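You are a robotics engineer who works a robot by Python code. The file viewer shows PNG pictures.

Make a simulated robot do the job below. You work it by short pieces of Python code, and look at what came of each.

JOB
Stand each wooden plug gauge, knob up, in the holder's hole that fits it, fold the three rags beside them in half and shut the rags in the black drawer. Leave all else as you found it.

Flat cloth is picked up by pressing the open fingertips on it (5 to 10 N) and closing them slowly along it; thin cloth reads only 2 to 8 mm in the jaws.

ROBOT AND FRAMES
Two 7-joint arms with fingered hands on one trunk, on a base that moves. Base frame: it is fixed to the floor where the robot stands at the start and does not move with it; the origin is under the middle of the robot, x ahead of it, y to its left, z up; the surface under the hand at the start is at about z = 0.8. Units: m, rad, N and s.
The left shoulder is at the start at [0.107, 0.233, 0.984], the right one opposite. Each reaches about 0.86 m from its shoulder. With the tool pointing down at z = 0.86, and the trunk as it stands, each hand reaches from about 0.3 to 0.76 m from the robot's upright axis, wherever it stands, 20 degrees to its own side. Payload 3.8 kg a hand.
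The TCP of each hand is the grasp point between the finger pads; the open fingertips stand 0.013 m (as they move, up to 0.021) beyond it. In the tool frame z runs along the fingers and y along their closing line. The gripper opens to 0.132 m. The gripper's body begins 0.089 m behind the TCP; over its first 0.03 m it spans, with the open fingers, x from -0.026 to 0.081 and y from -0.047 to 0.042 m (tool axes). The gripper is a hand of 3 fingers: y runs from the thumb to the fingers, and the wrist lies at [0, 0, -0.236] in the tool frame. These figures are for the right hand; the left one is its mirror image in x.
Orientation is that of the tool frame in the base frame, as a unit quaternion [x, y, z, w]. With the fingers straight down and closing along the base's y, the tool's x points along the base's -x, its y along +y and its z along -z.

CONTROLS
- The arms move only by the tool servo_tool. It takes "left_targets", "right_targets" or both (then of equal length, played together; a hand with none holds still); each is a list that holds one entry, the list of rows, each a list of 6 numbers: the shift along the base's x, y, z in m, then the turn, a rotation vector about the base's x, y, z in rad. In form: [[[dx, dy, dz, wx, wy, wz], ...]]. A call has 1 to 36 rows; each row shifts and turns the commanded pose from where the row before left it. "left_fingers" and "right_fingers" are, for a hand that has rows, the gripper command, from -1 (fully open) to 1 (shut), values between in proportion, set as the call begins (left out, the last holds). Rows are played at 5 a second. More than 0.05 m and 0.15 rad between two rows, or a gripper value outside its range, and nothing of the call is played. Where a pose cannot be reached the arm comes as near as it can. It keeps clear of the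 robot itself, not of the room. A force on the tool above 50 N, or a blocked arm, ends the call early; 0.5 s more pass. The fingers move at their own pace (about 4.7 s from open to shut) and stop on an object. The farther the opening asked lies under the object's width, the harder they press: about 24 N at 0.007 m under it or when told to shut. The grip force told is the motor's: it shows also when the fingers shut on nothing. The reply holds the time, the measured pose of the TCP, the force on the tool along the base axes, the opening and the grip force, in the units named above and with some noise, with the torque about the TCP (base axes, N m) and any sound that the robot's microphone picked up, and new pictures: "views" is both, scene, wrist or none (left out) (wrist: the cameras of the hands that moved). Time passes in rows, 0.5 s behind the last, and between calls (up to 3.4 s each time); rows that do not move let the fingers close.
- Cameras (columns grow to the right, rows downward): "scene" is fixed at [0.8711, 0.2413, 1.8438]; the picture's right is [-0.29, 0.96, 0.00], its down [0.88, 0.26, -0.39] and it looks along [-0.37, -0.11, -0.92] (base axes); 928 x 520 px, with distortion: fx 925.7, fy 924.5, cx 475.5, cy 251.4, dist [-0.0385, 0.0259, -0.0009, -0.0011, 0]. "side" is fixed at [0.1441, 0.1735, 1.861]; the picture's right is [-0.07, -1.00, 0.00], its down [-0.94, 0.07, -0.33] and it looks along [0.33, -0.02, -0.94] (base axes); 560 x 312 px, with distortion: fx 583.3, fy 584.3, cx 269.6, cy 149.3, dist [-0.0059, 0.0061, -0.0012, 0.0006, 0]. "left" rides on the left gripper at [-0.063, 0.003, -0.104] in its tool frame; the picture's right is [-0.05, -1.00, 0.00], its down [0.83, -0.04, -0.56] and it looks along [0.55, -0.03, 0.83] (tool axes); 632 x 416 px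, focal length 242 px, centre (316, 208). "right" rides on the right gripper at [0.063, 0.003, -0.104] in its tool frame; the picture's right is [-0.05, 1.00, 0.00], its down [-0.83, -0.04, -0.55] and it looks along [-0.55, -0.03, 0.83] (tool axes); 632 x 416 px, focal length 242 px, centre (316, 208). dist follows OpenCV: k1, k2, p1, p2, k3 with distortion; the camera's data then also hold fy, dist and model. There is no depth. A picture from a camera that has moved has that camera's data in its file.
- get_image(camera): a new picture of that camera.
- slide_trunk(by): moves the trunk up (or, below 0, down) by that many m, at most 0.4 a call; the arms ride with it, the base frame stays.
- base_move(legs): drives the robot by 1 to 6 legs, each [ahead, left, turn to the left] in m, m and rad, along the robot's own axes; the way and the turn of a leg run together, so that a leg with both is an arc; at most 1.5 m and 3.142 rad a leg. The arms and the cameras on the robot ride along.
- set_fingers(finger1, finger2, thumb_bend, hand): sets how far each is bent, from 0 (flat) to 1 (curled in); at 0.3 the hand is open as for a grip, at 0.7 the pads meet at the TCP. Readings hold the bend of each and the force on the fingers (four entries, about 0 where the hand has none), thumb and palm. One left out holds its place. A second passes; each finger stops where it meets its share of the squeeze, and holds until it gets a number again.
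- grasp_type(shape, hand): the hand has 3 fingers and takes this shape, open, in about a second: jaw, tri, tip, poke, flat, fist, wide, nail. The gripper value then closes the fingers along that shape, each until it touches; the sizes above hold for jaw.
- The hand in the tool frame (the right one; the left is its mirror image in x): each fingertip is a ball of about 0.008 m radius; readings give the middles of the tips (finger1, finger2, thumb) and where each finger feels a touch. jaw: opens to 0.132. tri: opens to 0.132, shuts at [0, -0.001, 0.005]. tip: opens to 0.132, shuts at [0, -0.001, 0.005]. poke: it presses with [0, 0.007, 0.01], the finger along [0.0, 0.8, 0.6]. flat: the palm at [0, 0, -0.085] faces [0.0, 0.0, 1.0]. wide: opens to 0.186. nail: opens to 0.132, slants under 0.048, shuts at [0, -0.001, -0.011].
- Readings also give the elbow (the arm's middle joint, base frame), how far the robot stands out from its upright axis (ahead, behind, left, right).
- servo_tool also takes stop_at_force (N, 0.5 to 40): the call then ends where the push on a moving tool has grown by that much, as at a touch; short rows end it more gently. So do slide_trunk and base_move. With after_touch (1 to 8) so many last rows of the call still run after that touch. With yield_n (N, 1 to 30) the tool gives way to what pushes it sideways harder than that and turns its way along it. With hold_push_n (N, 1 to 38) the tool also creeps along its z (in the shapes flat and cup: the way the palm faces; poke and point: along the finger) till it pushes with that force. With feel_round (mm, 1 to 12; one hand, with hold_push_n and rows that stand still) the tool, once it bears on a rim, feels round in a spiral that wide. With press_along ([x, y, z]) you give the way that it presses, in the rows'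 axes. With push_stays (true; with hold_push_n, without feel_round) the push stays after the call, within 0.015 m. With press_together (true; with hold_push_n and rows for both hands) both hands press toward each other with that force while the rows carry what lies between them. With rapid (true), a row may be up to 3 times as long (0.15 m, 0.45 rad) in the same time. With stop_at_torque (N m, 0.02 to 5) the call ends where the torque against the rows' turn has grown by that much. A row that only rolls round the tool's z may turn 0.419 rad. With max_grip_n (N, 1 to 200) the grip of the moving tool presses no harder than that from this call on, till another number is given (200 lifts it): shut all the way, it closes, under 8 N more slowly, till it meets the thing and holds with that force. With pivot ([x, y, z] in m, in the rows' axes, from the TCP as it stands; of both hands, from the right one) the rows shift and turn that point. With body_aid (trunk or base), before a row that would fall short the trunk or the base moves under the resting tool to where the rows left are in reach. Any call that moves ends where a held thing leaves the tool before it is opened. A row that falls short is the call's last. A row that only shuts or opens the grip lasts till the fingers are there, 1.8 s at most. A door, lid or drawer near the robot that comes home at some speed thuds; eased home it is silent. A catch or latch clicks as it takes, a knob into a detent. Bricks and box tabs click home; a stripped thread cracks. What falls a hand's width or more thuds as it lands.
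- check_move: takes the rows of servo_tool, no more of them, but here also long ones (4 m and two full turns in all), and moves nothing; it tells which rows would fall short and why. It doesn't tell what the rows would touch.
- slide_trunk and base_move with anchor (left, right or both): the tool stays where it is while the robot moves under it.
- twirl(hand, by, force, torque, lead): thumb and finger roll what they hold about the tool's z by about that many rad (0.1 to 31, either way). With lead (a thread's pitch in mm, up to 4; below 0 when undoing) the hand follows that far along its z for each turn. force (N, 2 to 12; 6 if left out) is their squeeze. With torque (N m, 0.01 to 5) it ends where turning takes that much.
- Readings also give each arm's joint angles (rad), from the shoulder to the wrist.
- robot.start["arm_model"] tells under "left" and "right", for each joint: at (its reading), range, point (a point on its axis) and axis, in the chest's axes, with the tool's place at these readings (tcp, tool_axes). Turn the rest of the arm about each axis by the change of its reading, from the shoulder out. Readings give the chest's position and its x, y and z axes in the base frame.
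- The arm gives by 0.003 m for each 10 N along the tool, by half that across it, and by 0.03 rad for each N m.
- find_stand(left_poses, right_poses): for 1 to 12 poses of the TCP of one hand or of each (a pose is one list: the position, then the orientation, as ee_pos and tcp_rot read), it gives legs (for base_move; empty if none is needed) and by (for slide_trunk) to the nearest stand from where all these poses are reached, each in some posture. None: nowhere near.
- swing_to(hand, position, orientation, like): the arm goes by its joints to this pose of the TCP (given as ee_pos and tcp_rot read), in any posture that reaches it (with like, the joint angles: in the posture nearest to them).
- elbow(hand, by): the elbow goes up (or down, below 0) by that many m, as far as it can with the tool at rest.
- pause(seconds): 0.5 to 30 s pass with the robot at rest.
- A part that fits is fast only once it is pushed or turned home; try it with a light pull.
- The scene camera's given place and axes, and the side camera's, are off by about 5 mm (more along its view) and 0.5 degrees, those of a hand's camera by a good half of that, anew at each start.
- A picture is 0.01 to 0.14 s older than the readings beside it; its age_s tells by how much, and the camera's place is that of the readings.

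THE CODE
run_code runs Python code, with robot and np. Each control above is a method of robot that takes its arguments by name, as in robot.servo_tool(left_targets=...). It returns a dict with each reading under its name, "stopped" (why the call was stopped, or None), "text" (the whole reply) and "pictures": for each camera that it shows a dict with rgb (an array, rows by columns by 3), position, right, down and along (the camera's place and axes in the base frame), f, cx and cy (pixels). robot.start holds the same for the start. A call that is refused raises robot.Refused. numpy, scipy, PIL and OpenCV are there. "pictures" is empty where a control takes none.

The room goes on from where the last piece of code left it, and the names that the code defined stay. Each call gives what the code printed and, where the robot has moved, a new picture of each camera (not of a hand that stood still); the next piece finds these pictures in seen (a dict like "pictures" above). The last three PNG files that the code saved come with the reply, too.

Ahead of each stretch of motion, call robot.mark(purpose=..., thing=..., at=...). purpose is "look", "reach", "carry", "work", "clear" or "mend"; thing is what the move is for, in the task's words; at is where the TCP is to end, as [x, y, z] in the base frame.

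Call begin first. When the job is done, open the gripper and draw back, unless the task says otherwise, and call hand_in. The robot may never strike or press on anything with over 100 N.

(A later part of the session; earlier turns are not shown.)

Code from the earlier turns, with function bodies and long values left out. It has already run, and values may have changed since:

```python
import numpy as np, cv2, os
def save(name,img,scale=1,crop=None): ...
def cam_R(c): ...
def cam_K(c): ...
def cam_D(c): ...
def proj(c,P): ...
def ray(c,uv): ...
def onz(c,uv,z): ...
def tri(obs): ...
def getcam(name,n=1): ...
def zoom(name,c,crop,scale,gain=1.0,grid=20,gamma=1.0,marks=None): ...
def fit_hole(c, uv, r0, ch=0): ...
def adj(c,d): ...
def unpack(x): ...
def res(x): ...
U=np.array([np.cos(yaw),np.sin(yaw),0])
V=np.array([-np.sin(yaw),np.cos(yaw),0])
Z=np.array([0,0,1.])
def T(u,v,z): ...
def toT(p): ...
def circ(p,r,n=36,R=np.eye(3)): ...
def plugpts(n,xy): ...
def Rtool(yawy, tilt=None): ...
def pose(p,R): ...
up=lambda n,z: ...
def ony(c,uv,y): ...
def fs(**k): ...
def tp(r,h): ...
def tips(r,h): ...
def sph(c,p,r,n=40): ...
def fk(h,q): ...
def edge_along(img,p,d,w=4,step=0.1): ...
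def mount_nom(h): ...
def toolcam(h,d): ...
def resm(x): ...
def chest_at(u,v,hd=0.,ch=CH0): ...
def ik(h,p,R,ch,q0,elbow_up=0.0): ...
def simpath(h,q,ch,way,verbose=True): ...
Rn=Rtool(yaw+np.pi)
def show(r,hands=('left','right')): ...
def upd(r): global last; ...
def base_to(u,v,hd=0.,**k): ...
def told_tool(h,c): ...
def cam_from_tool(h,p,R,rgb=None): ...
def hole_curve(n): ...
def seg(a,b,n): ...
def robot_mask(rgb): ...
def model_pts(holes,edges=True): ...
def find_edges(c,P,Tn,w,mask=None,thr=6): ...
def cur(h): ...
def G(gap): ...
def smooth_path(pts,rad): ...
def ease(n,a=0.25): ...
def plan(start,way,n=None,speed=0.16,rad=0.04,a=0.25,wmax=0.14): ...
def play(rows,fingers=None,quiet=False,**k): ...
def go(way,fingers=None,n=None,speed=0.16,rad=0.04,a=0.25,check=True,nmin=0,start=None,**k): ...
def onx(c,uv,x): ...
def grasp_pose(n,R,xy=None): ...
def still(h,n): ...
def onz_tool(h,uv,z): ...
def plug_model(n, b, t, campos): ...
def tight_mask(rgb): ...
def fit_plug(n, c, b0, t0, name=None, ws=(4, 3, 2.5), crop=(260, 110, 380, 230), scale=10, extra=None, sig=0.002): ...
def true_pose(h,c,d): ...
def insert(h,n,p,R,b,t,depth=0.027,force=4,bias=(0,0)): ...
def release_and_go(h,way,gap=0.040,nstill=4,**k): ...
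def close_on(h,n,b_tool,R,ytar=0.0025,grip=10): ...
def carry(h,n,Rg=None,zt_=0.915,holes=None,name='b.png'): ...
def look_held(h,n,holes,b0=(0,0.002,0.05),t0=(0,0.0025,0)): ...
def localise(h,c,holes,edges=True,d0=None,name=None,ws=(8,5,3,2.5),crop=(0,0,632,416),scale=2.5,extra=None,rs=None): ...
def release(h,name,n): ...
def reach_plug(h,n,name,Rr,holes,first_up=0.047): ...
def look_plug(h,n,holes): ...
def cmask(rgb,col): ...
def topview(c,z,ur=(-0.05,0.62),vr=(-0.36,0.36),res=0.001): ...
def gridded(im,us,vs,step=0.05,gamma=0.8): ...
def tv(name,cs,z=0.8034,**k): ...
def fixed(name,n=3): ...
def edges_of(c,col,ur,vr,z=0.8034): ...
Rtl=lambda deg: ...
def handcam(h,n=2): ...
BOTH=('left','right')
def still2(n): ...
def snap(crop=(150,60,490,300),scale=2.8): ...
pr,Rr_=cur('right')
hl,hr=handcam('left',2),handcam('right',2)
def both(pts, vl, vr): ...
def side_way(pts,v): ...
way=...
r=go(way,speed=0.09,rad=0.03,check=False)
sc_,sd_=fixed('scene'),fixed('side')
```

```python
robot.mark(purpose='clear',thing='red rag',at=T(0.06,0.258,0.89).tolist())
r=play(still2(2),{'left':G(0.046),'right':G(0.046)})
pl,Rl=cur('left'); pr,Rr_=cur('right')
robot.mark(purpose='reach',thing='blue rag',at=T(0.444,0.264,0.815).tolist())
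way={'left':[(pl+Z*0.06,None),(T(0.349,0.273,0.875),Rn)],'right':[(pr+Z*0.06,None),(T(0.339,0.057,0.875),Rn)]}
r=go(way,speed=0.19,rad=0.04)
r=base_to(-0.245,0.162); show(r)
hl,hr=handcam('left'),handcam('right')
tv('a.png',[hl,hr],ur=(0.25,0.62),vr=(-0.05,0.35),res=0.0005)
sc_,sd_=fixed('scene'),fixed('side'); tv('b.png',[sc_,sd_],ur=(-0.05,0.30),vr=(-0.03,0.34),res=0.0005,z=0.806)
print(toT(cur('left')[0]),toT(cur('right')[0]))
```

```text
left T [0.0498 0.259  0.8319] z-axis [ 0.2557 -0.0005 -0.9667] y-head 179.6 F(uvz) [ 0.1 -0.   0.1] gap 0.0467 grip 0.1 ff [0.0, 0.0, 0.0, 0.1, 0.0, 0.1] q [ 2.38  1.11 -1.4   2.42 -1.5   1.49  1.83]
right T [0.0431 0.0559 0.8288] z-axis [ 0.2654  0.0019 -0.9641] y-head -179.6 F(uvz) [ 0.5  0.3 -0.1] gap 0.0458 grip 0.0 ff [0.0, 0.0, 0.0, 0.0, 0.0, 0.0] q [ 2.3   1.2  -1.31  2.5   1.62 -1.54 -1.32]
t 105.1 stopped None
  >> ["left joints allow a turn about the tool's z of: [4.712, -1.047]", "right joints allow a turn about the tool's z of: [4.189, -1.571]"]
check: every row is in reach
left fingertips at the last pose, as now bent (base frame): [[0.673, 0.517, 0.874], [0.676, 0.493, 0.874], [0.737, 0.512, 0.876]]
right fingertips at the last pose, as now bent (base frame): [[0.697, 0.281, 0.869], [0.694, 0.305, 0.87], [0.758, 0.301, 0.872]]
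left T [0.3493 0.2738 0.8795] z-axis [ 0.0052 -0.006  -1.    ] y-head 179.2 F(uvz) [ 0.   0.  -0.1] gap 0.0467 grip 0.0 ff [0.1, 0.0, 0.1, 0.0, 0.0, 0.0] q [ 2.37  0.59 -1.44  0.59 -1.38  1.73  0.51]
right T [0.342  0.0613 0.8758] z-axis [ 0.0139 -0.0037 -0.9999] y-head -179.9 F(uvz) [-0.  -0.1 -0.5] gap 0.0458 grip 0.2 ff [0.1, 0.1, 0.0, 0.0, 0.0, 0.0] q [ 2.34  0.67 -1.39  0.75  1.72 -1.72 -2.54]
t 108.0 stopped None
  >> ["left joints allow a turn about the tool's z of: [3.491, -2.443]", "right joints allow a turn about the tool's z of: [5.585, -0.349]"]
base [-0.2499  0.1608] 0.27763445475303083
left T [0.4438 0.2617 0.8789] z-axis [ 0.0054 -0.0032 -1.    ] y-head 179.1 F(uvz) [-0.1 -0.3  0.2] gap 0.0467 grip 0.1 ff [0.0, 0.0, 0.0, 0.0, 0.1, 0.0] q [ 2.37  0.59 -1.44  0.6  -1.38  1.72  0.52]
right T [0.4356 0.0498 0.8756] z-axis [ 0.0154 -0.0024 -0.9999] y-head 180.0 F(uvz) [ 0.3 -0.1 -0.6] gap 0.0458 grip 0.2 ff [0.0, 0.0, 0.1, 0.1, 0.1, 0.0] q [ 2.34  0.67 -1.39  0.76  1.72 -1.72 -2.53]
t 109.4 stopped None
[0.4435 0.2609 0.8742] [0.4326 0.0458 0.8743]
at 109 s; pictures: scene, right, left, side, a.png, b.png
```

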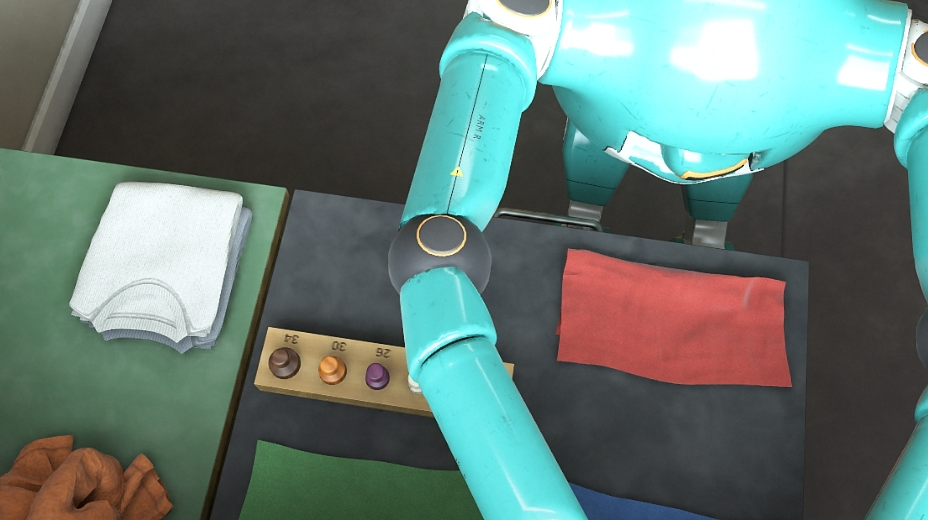

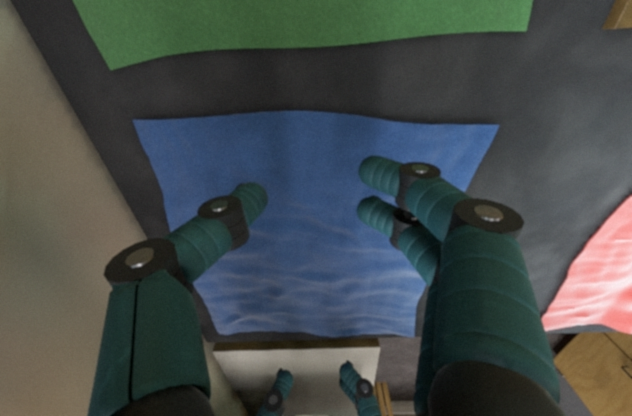

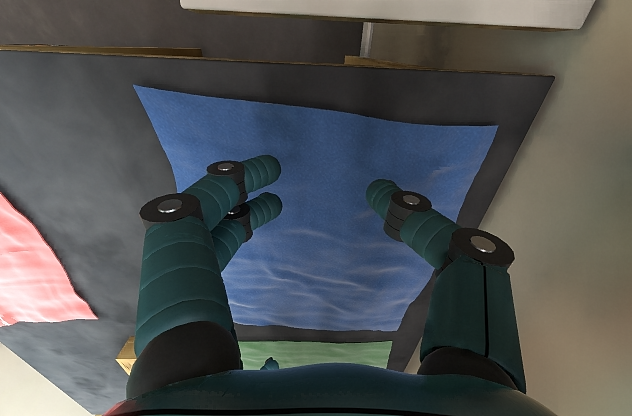

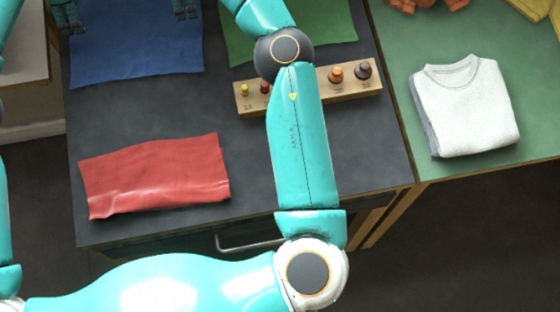

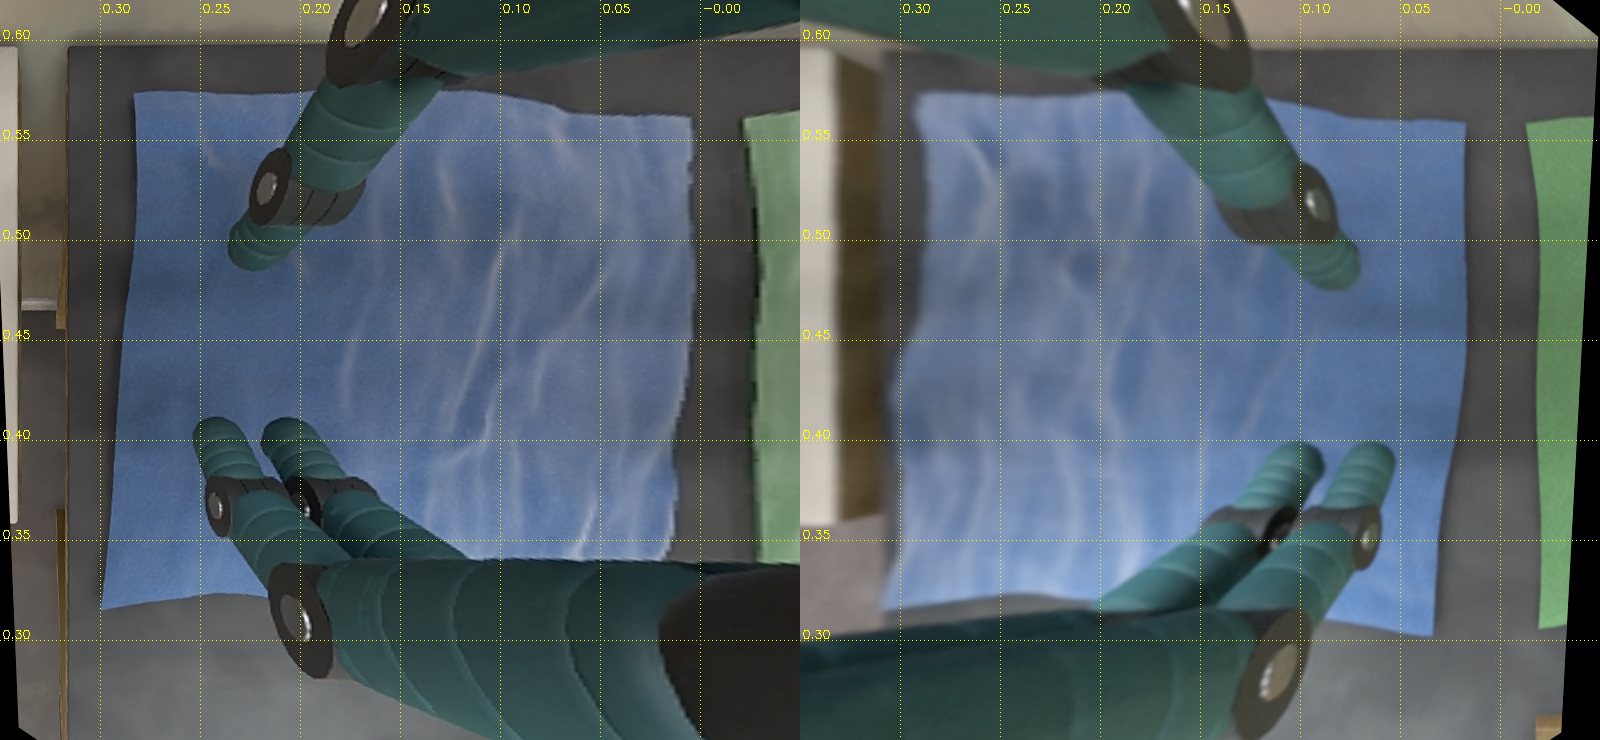

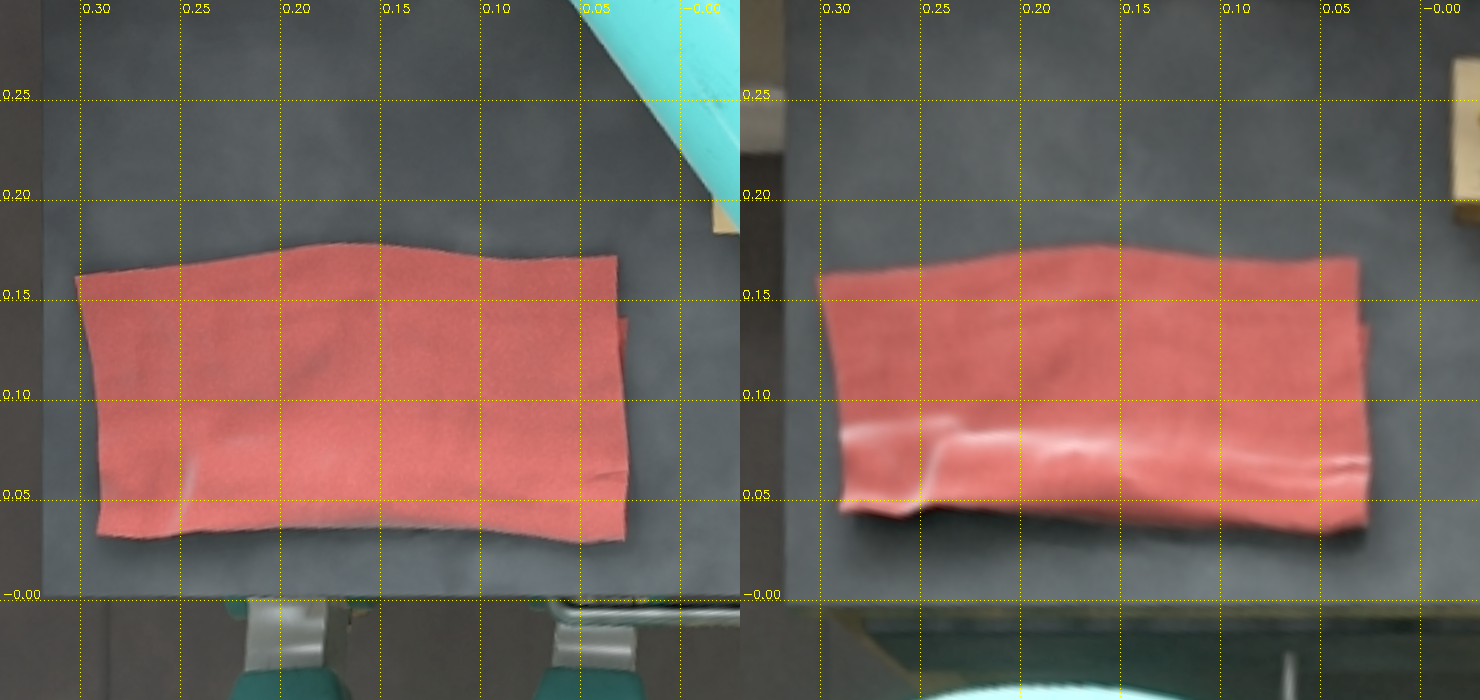

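```python
def pinch(tl,tr,zc=0.8205,push=6,R=Rn,gap=0.014,zmid=0.85):
    way={h:[(T(t[0],t[1],zmid),R),(T(t[0],t[1],zc),R)] for h,t in(('left',tl),('right',tr))}
    r=go(way,rad=0.015,check=False,speed=0.10)
    r=play(still2(4),hold_push_n=push)
    print([toT(cur(h)[0]) for h in BOTH])
    return r
def gather(push=5,gap=0.014):
    r=play(still2(4),{h:G(gap) for h in BOTH},hold_push_n=push)
    print([r[h+'_fingertips'] for h in BOTH]); return r
r=pinch((0.446,0.259),(0.433,0.048))
robot.mark(purpose='work',thing='blue rag',at=T(0.446,0.259,0.814).tolist())
r=gather()
snap(crop=(100,60,560,300),scale=2.05)
```

```text
left T [0.4459 0.2601 0.8261] z-axis [-0.0002 -0.0028 -1.    ] y-head 179.2 F(uvz) [-0.1 -0.1  0.1] gap 0.0467 grip 0.0 ff [0.1, 0.1, 0.0, 0.0, 0.0, 0.0] q [ 2.28  0.6  -1.45  0.66 -1.4   1.64  0.55]
right T [0.4359 0.0522 0.8221] z-axis [ 0.0154 -0.0024 -0.9999] y-head -179.9 F(uvz) [ 0.3  0.1 -0.3] gap 0.0458 grip 0.0 ff [0.0, 0.0, 0.0, 0.1, 0.0, 0.0] q [ 2.24  0.68 -1.38  0.84  1.68 -1.64 -2.49]
t 110.6 stopped None
  >> ["left joints allow a turn about the tool's z of: [3.491, -2.443]", "right joints allow a turn about the tool's z of: [5.585, -0.524]"]
left T [0.4455 0.2596 0.8203] z-axis [-0.0004 -0.0056 -1.    ] y-head 179.2 F(uvz) [ 0.4 -0.1  7. ] gap 0.047 grip 0.0 ff [0.0, 0.0, 0.0, 0.0, 0.0, 0.0] q [ 2.27  0.6  -1.45  0.66 -1.4   1.63  0.55]
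right T [0.435  0.0519 0.8151] z-axis [ 0.0139 -0.0037 -0.9999] y-head 180.0 F(uvz) [0.1 0.1 5.7] gap 0.0458 grip 0.0 ff [0.1, 0.0, 0.0, 0.0, 0.0, 0.0] q [ 2.23  0.68 -1.38  0.84  1.68 -1.63 -2.49]
t 111.8 stopped None
  >> ["left joints allow a turn about the tool's z of: [3.491, -2.443]", "right joints allow a turn about the tool's z of: [5.411, -0.524]"]
[array([0.4455, 0.2591, 0.8153]), array([0.4322, 0.0478, 0.8139])]
left T [0.4458 0.2599 0.8187] z-axis [-0.0002 -0.0028 -1.    ] y-head 179.2 F(uvz) [-0.1 -0.9  1.5] gap 0.0093 grip 8.1 ff [0.1, 0.0, 0.1, 0.0, 0.0, 0.0] q [ 2.27  0.6  -1.45  0.67 -1.4   1.63  0.56]
right T [0.4354 0.0522 0.812 ] z-axis [ 0.0098 -0.002  -0.9999] y-head -179.9 F(uvz) [-0.1 -0.4 -0.7] gap 0.0102 grip 20.4 ff [0.0, 0.0, 0.0, 0.0, 0.1, 0.0] q [ 2.22  0.68 -1.38  0.84  1.68 -1.63 -2.49]
t 113.5 stopped stopped in row 1 (right hand): the held thing left the tool; the commanded pose is now the measured one
  >> ["left joints allow a turn about the tool's z of: [3.491, -2.443]", "right joints allow a turn about the tool's z of: [5.411, -0.524]", 'stopped in row 1 (right hand): the held thing left the tool; the commanded pose is now the measured one']
[[[-0.0129, 0.008, 0.0022], [0.0118, 0.0079, 0.0035], [-0.0006, -0.0052, 0.0009]], [[0.0121, 0.007, 0.0017], [-0.0116, 0.0089, 0.0028], [0.0005, -0.0031, -0.0022]]]
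at 114 s; pictures: scene, right, left, side, h.png
```

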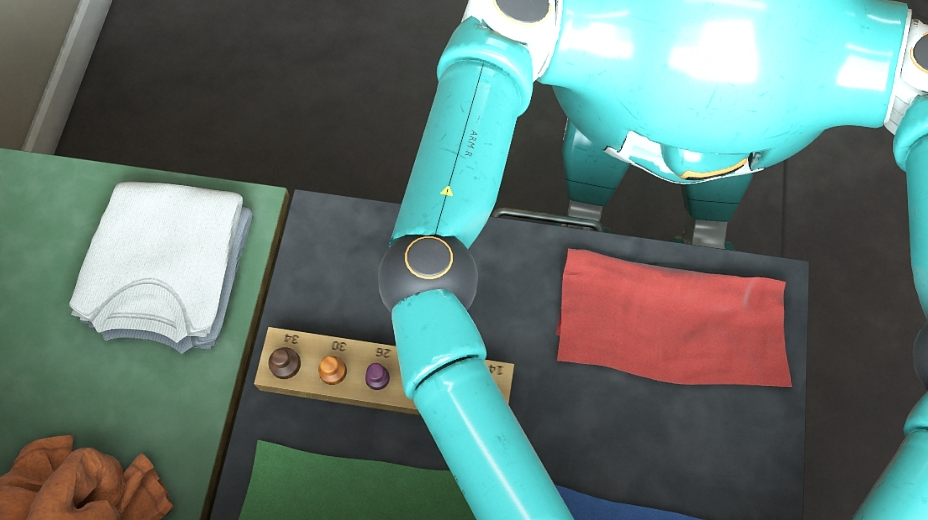

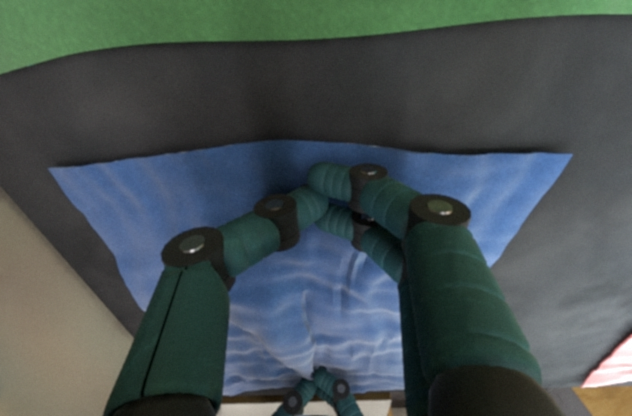

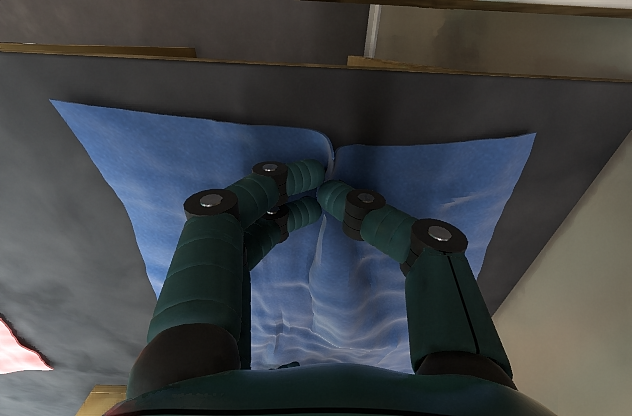

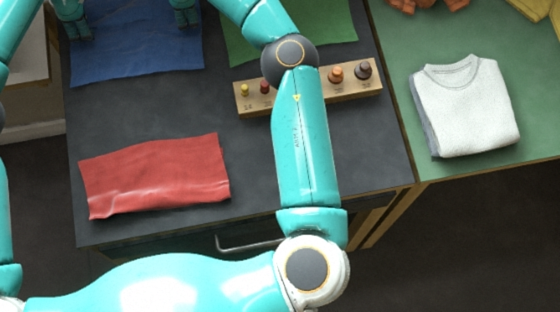

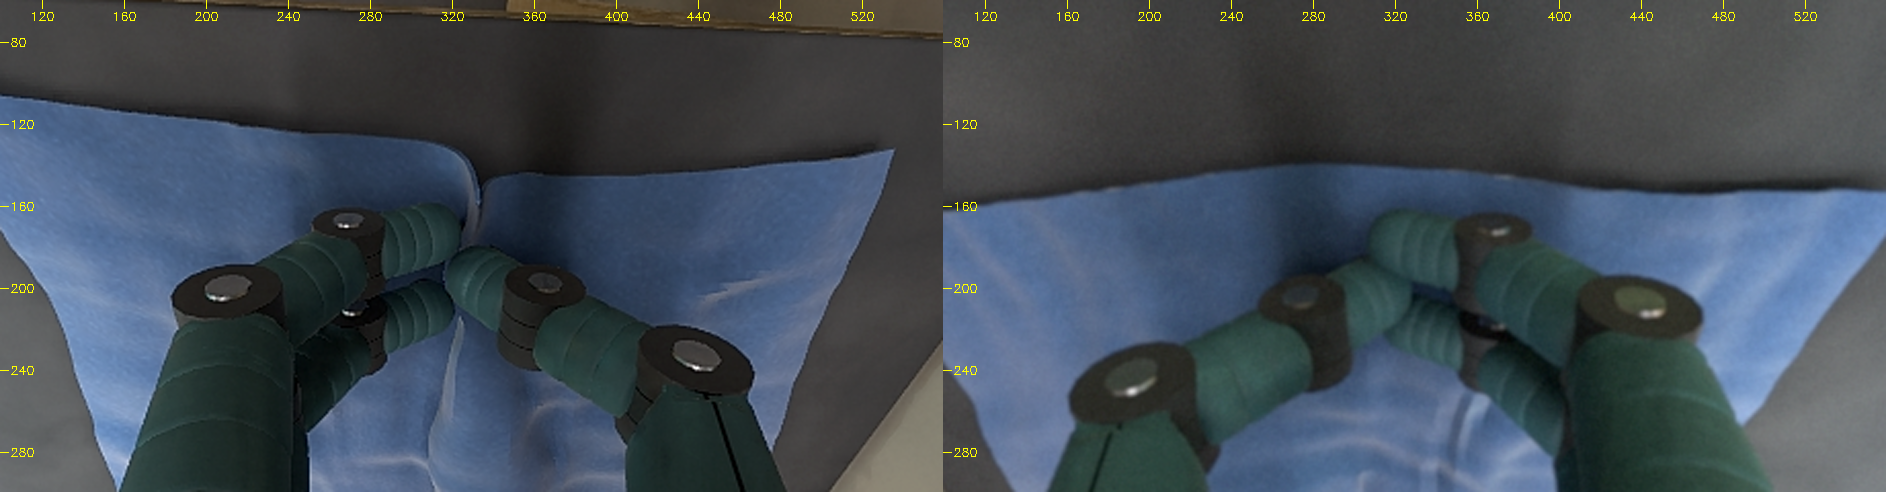

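```python
robot.mark(purpose='mend',thing='blue rag',at=T(0.433,0.048,0.814).tolist())
rr=np.zeros((5,6)); rr[0,2]=0.008
r=play({'left':np.zeros((5,6)),'right':rr},{'left':1.0,'right':G(0.05)},max_grip_n=14)
print([r[h+'_fingertips'] for h in BOTH])
snap(crop=(230,100,430,260),scale=4.7)
hl,hr=handcam('left'),handcam('right')
tv('a.png',[hl,hr],ur=(0.25,0.62),vr=(-0.05,0.35),res=0.0005)
print(toT(cur('left')[0]),toT(cur('right')[0]))
```

```text
left T [0.446  0.2595 0.82  ] z-axis [ 0.0011 -0.0043 -1.    ] y-head 179.2 F(uvz) [-0.1 -1.   3.3] gap 0.0029 grip 14.1 ff [0.0, 0.0, 0.1, 0.1, 0.0, 0.0] q [ 2.27  0.6  -1.45  0.67 -1.4   1.63  0.56]
right T [0.435  0.052  0.8201] z-axis [ 0.0098 -0.002  -0.9999] y-head -179.9 F(uvz) [ 0.1 -0.2 -0.3] gap 0.0512 grip 0.2 ff [0.0, 0.0, 0.0, 0.0, 0.0, 0.0] q [ 2.24  0.68 -1.38  0.84  1.68 -1.64 -2.49]
t 114.8 stopped None
  >> ["left joints allow a turn about the tool's z of: [3.491, -2.443]", "right joints allow a turn about the tool's z of: [5.585, -0.524]"]
[[[-0.012, 0.0056, 0.003], [0.0121, 0.0066, 0.0037], [0.0002, -0.0034, 0.0012]], [[0.0125, 0.0339, 0.0049], [-0.0129, 0.0326, 0.005], [-0.0005, -0.0345, 0.0039]]]
[0.4459 0.259  0.8151] [0.4321 0.048  0.8193]
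at 115 s; pictures: scene, right, left, side, h.png, a.png
```

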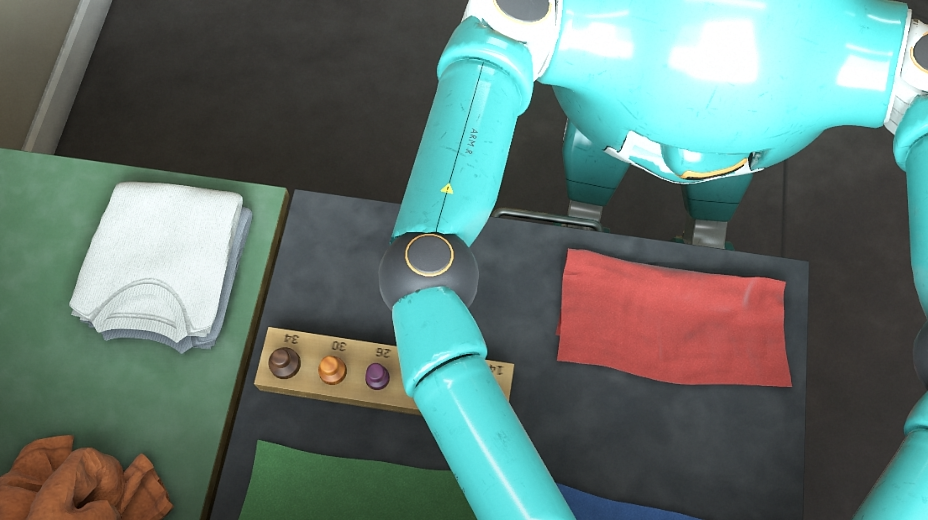

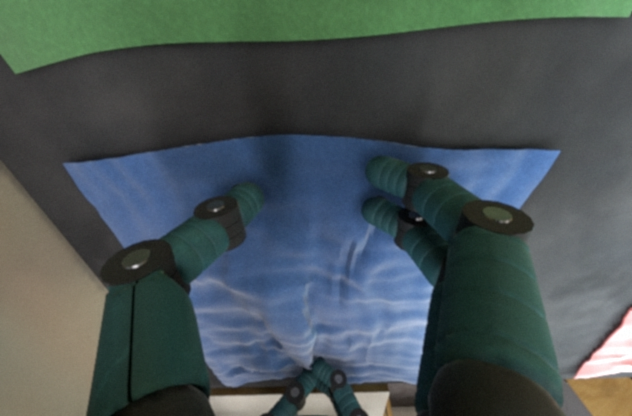

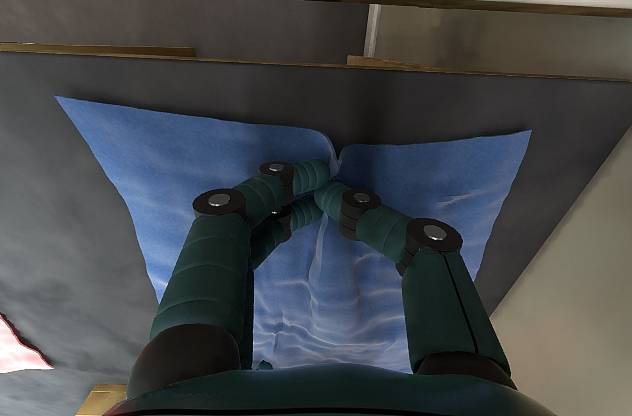

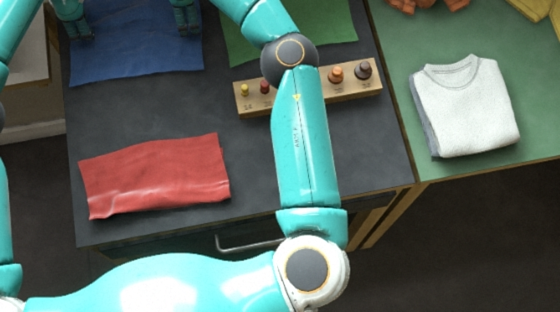

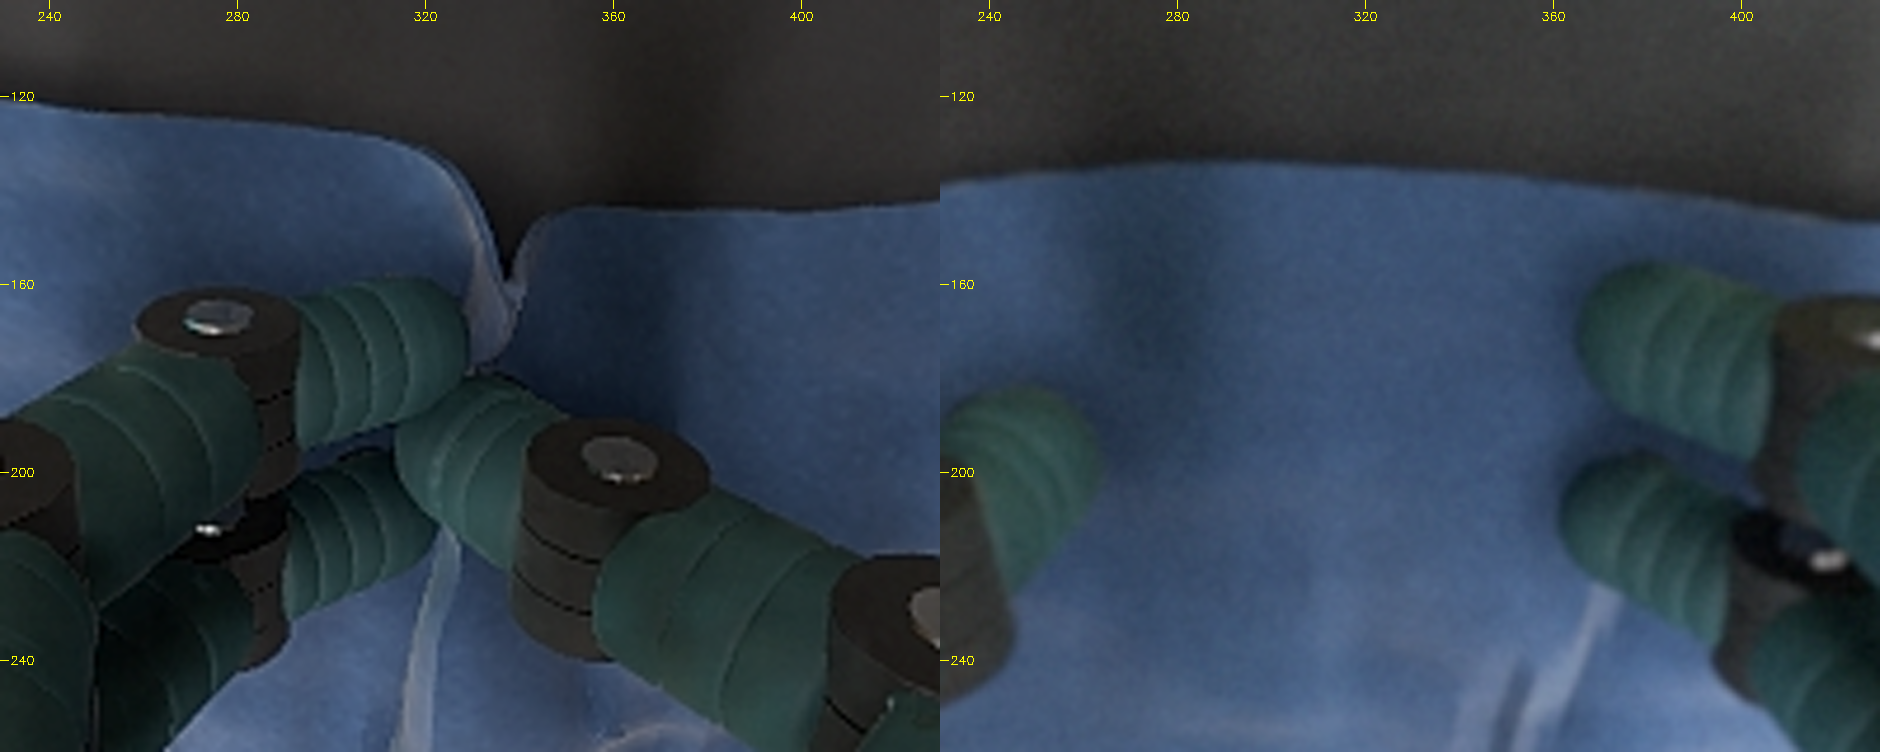

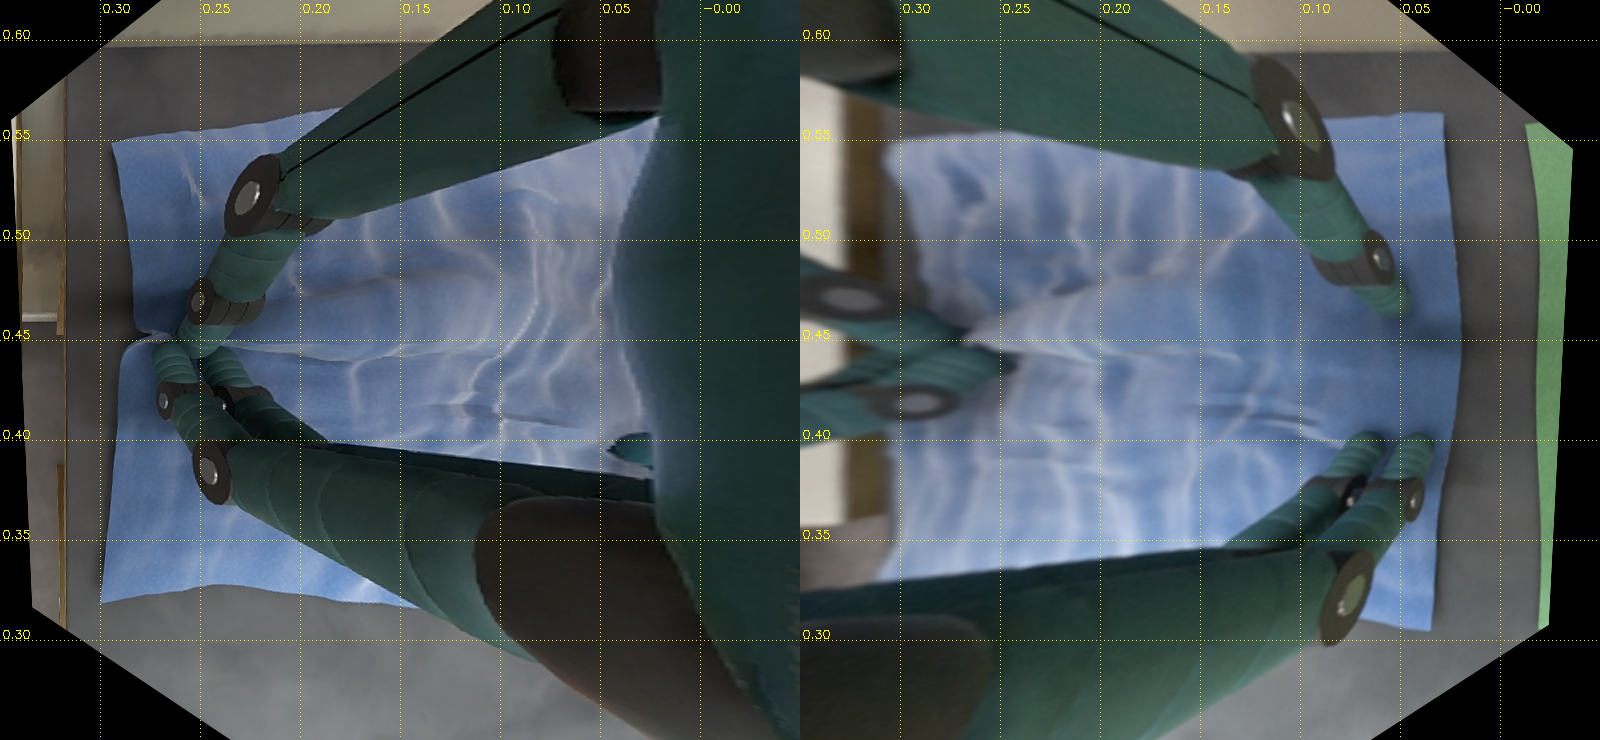

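```python
rr=np.zeros((4,6)); rr[0,:3]=U*0.002+V*0.003-Z*0.002
r=play({'right':rr},hold_push_n=7,max_grip_n=7); print(r['right_fingertips'])
for g in (0.040,0.030):
    r=play(still('right',3),{'right':G(g)},hold_push_n=7); print(r['right_fingertips'],r['right_bend'],r['right_wrist_torque'])
snap(crop=(200,100,460,260),scale=3.6)
```

```text
right T [0.4369 0.055  0.8145] z-axis [ 0.0071  0.001  -1.    ] y-head -179.9 F(uvz) [-0.9 -0.5  7.4] gap 0.0512 grip 0.1 ff [0.0, 0.0, 0.1, 0.0, 0.1, 0.0] q [ 2.23  0.66 -1.37  0.81  1.67 -1.64 -2.5 ]
t 115.8 stopped None
  >> ["right joints allow a turn about the tool's z of: [5.411, -0.349]"]
[[0.0125, 0.0339, 0.0049], [-0.0129, 0.0326, 0.005], [-0.0005, -0.0345, 0.0039]]
right T [0.4357 0.0552 0.8142] z-axis [ 0.004  -0.0045 -1.    ] y-head -179.9 F(uvz) [-3.5 -1.   6.5] gap 0.0371 grip 1.3 ff [0.0, 0.0, 0.0, 0.0, 0.0, 0.0] q [ 2.23  0.66 -1.37  0.81  1.67 -1.64 -2.5 ]
t 117.5 stopped None
  >> ["right joints allow a turn about the tool's z of: [5.411, -0.349]"]
[[0.0122, 0.0312, 0.0052], [-0.0115, 0.0239, 0.0047], [-0.0004, -0.0223, 0.0031]] [0.55, 0.61, 0.61] [-0.02, 0.23, 0.0]
right T [0.4352 0.0555 0.8141] z-axis [ 0.0026 -0.003  -1.    ] y-head -179.9 F(uvz) [-4.9 -0.8  6.9] gap 0.0307 grip 6.3 ff [0.0, 0.0, 0.0, 0.0, 0.1, 0.1] q [ 2.23  0.66 -1.37  0.81  1.67 -1.64 -2.5 ]
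t 118.5 stopped None
  >> ["right joints allow a turn about the tool's z of: [5.411, -0.349]"]
[[0.0128, 0.0299, 0.0051], [-0.0125, 0.019, 0.0037], [0.0005, -0.0163, 0.0017]] [0.57, 0.64, 0.63] [-0.07, 0.26, -0.01]
at 119 s; pictures: scene, right, side, h.png
```

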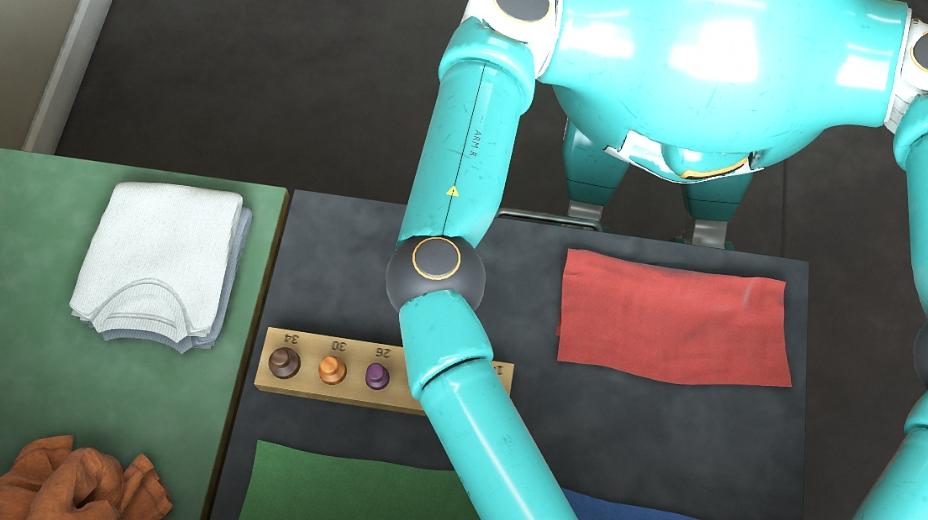

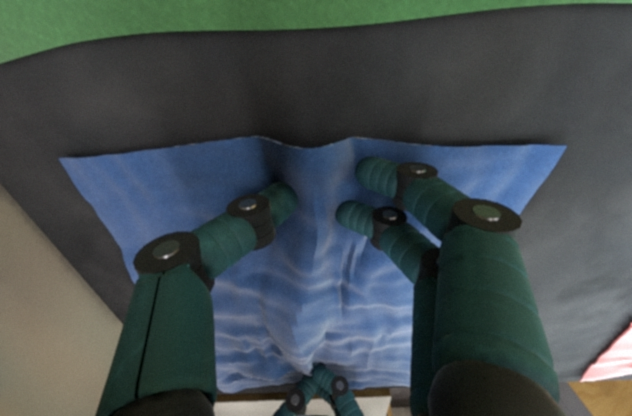

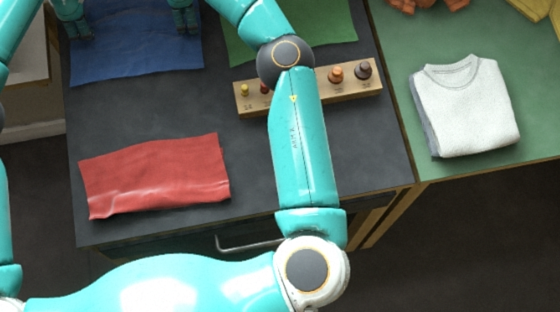

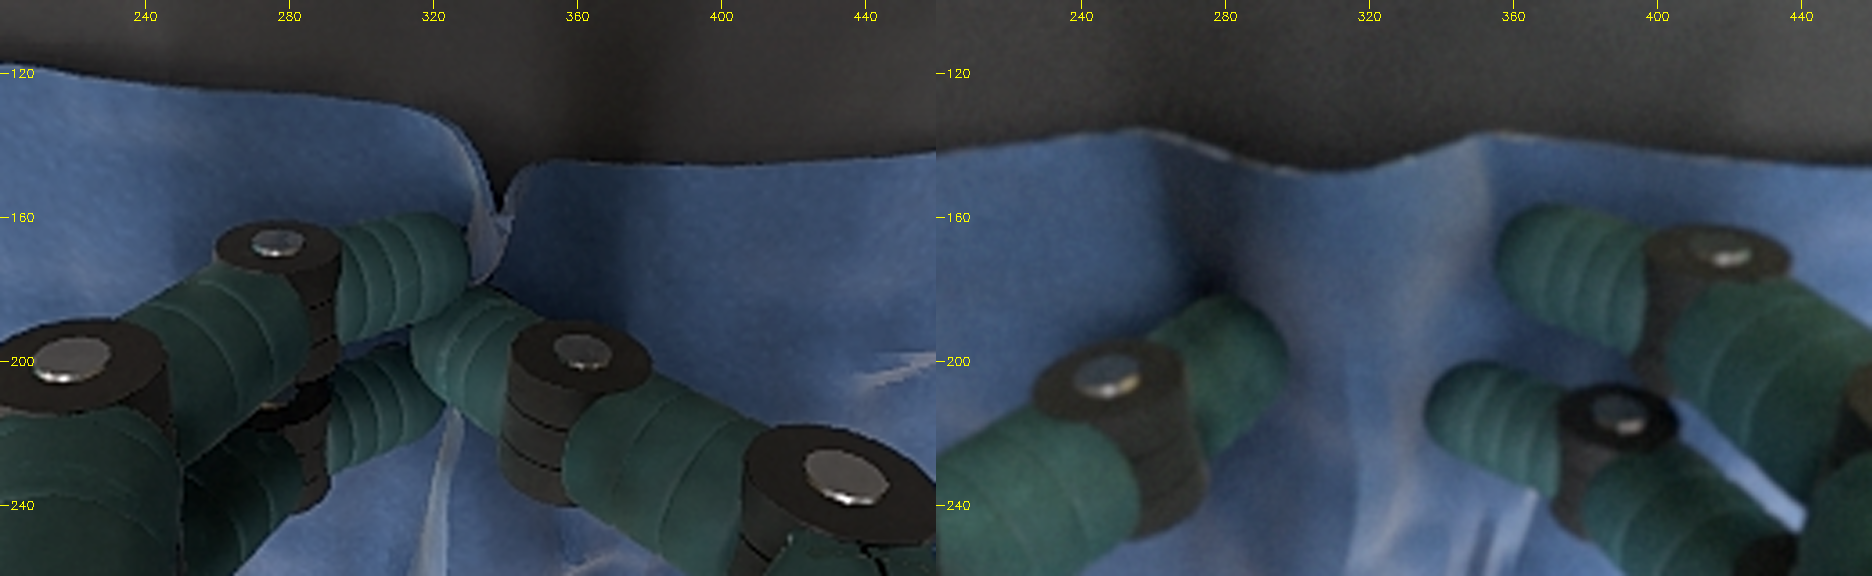

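```python
r=play(still('right',3),hold_push_n=3,max_grip_n=14); print(r['right_fingertips'])
r=play(still('right',3),{'right':G(0.020)},hold_push_n=3); print(r['right_fingertips'],r['right_bend'],r['right_wrist_torque'])
snap(crop=(200,100,460,260),scale=3.6)
```

```text
right T [0.4362 0.0554 0.8151] z-axis [ 0.0055 -0.0032 -1.    ] y-head -179.9 F(uvz) [-2.7  0.1  4.2] gap 0.0278 grip 0.9 ff [0.1, 0.1, 0.0, 0.0, 0.0, 0.0] q [ 2.23  0.66 -1.37  0.81  1.67 -1.64 -2.5 ]
t 119.7 stopped None
  >> ["right joints allow a turn about the tool's z of: [5.411, -0.349]"]
[[0.0121, 0.0278, 0.0053], [-0.0121, 0.0215, 0.0047], [0.0, -0.0209, 0.0041]]
right T [0.4384 0.0554 0.8148] z-axis [ 0.0141 -0.0009 -0.9999] y-head -179.9 F(uvz) [ 2.4 -0.2  3.2] gap 0.0211 grip 0.0 ff [0.1, 0.0, 0.1, 0.0, 0.0, 0.0] q [ 2.23  0.66 -1.37  0.81  1.67 -1.64 -2.5 ]
t 121.3 stopped stopped in row 3 (right hand): the held thing left the tool; the commanded pose is now the measured one
  >> ["right joints allow a turn about the tool's z of: [5.411, -0.349]", 'stopped in row 3 (right hand): the held thing left the tool; the commanded pose is now the measured one']
[[0.0121, 0.0179, 0.0052], [-0.0126, 0.0184, 0.0053], [-0.0002, -0.0198, 0.004]] [0.64, 0.64, 0.64] [0.05, 0.02, 0.0]
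at 122 s; pictures: scene, right, side, h.png
```

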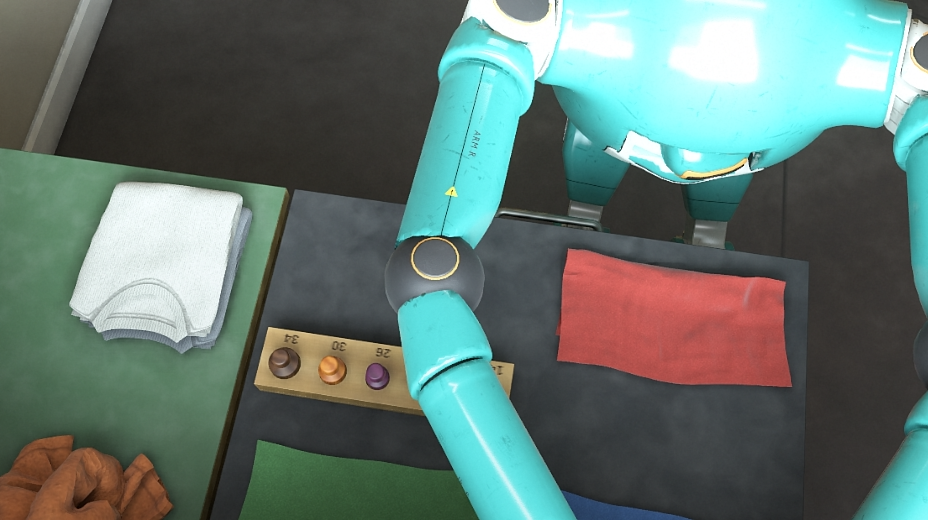

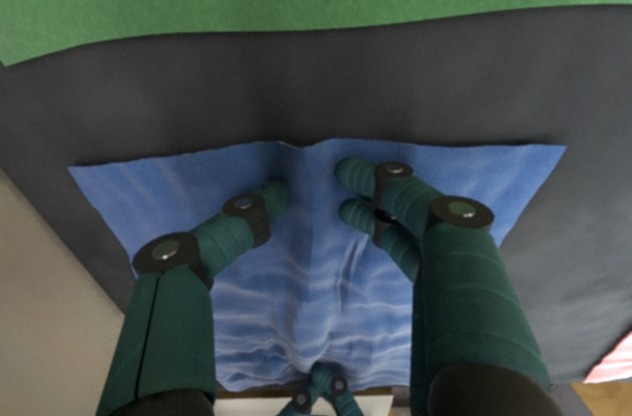

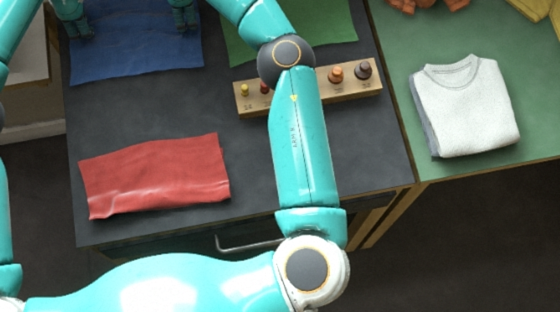

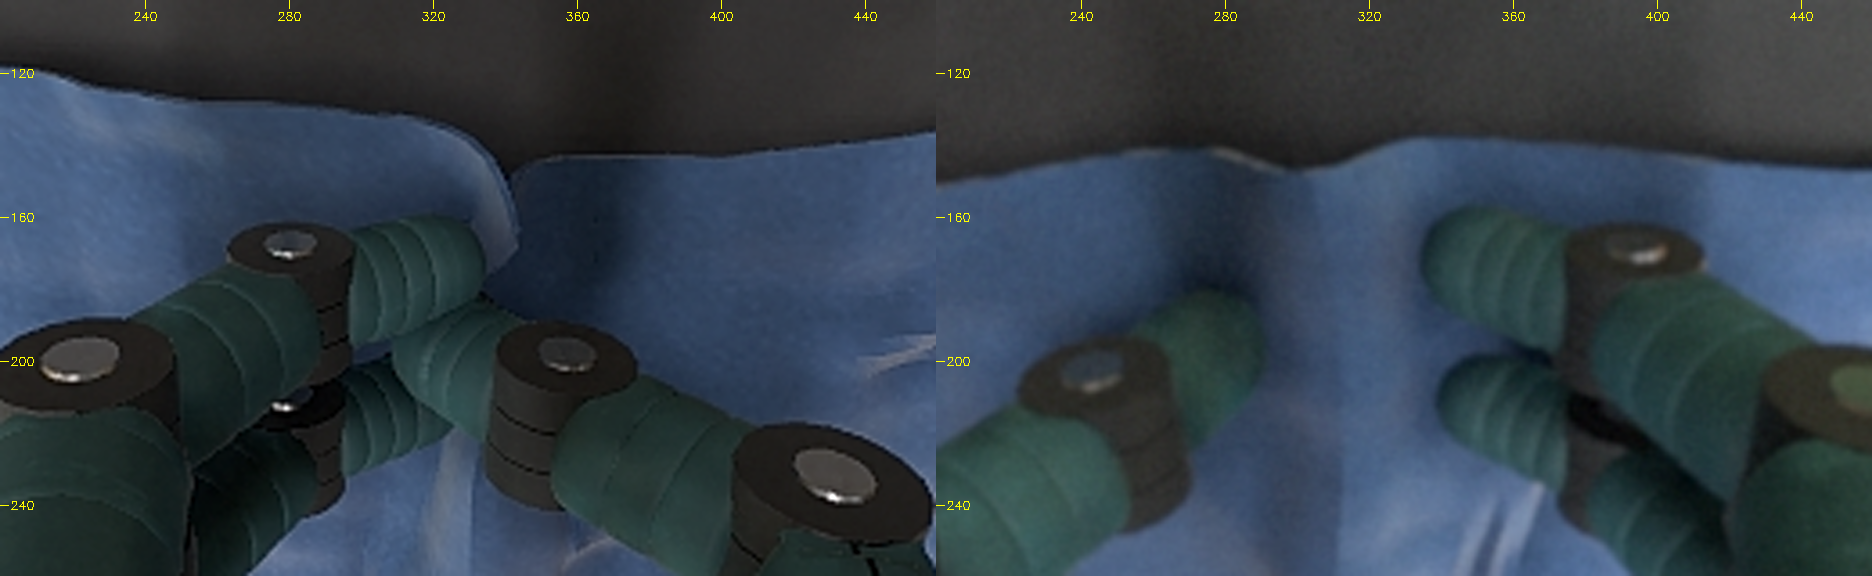

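```python
r=play(still('right',3),hold_push_n=6); 
r=play(still('right',3),{'right':1.0},hold_push_n=6); print(r['right_fingertips'],r['right_bend'])
show(r); print(r['left_fingertips'],r['left_bend'])
snap(crop=(230,100,430,260),scale=4.7)
```

```text
right T [0.4368 0.0553 0.815 ] z-axis [ 0.0085 -0.0005 -1.    ] y-head -179.9 F(uvz) [-1.8 -0.9  5.6] gap 0.0205 grip 0.0 ff [0.0, 0.0, 0.0, 0.0, 0.0, 0.1] q [ 2.23  0.66 -1.37  0.81  1.67 -1.64 -2.5 ]
t 123.0 stopped None
  >> ["right joints allow a turn about the tool's z of: [5.411, -0.349]"]
right T [0.4363 0.0558 0.8139] z-axis [ 0.0098 -0.002  -0.9999] y-head -179.9 F(uvz) [-2.2 -1.1  4.5] gap 0.0026 grip 14.3 ff [0.0, 0.0, 0.0, 0.0, 0.1, 0.1] q [ 2.22  0.66 -1.37  0.82  1.67 -1.64 -2.5 ]
t 125.0 stopped None
  >> ["right joints allow a turn about the tool's z of: [5.411, -0.524]"]
[[0.012, 0.0127, 0.004], [-0.0122, 0.0122, 0.004], [-0.0003, 0.0002, 0.0022]] [0.68, 0.67, 0.7]
left T [0.445  0.2599 0.8212] z-axis [-0.0002 -0.0028 -1.    ] y-head 179.2 F(uvz) [ 0.  -0.6  1.6] gap 0.0 grip 13.8 ff [0.0, 0.0, 0.0, 0.1, 0.0, 0.0] q [ 2.27  0.6  -1.45  0.67 -1.4   1.63  0.56]
right T [0.4363 0.0558 0.8139] z-axis [ 0.0098 -0.002  -0.9999] y-head -179.9 F(uvz) [-2.2 -1.1  4.5] gap 0.0026 grip 14.3 ff [0.0, 0.0, 0.0, 0.0, 0.1, 0.1] q [ 2.22  0.66 -1.37  0.82  1.67 -1.64 -2.5 ]
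t 125.0 stopped None
[[-0.012, 0.0027, 0.0034], [0.0114, 0.0027, 0.0024], [-0.0004, 0.0004, 0.0003]] [0.73, 0.73, 0.75]
at 125 s; pictures: scene, right, side, h.png
```

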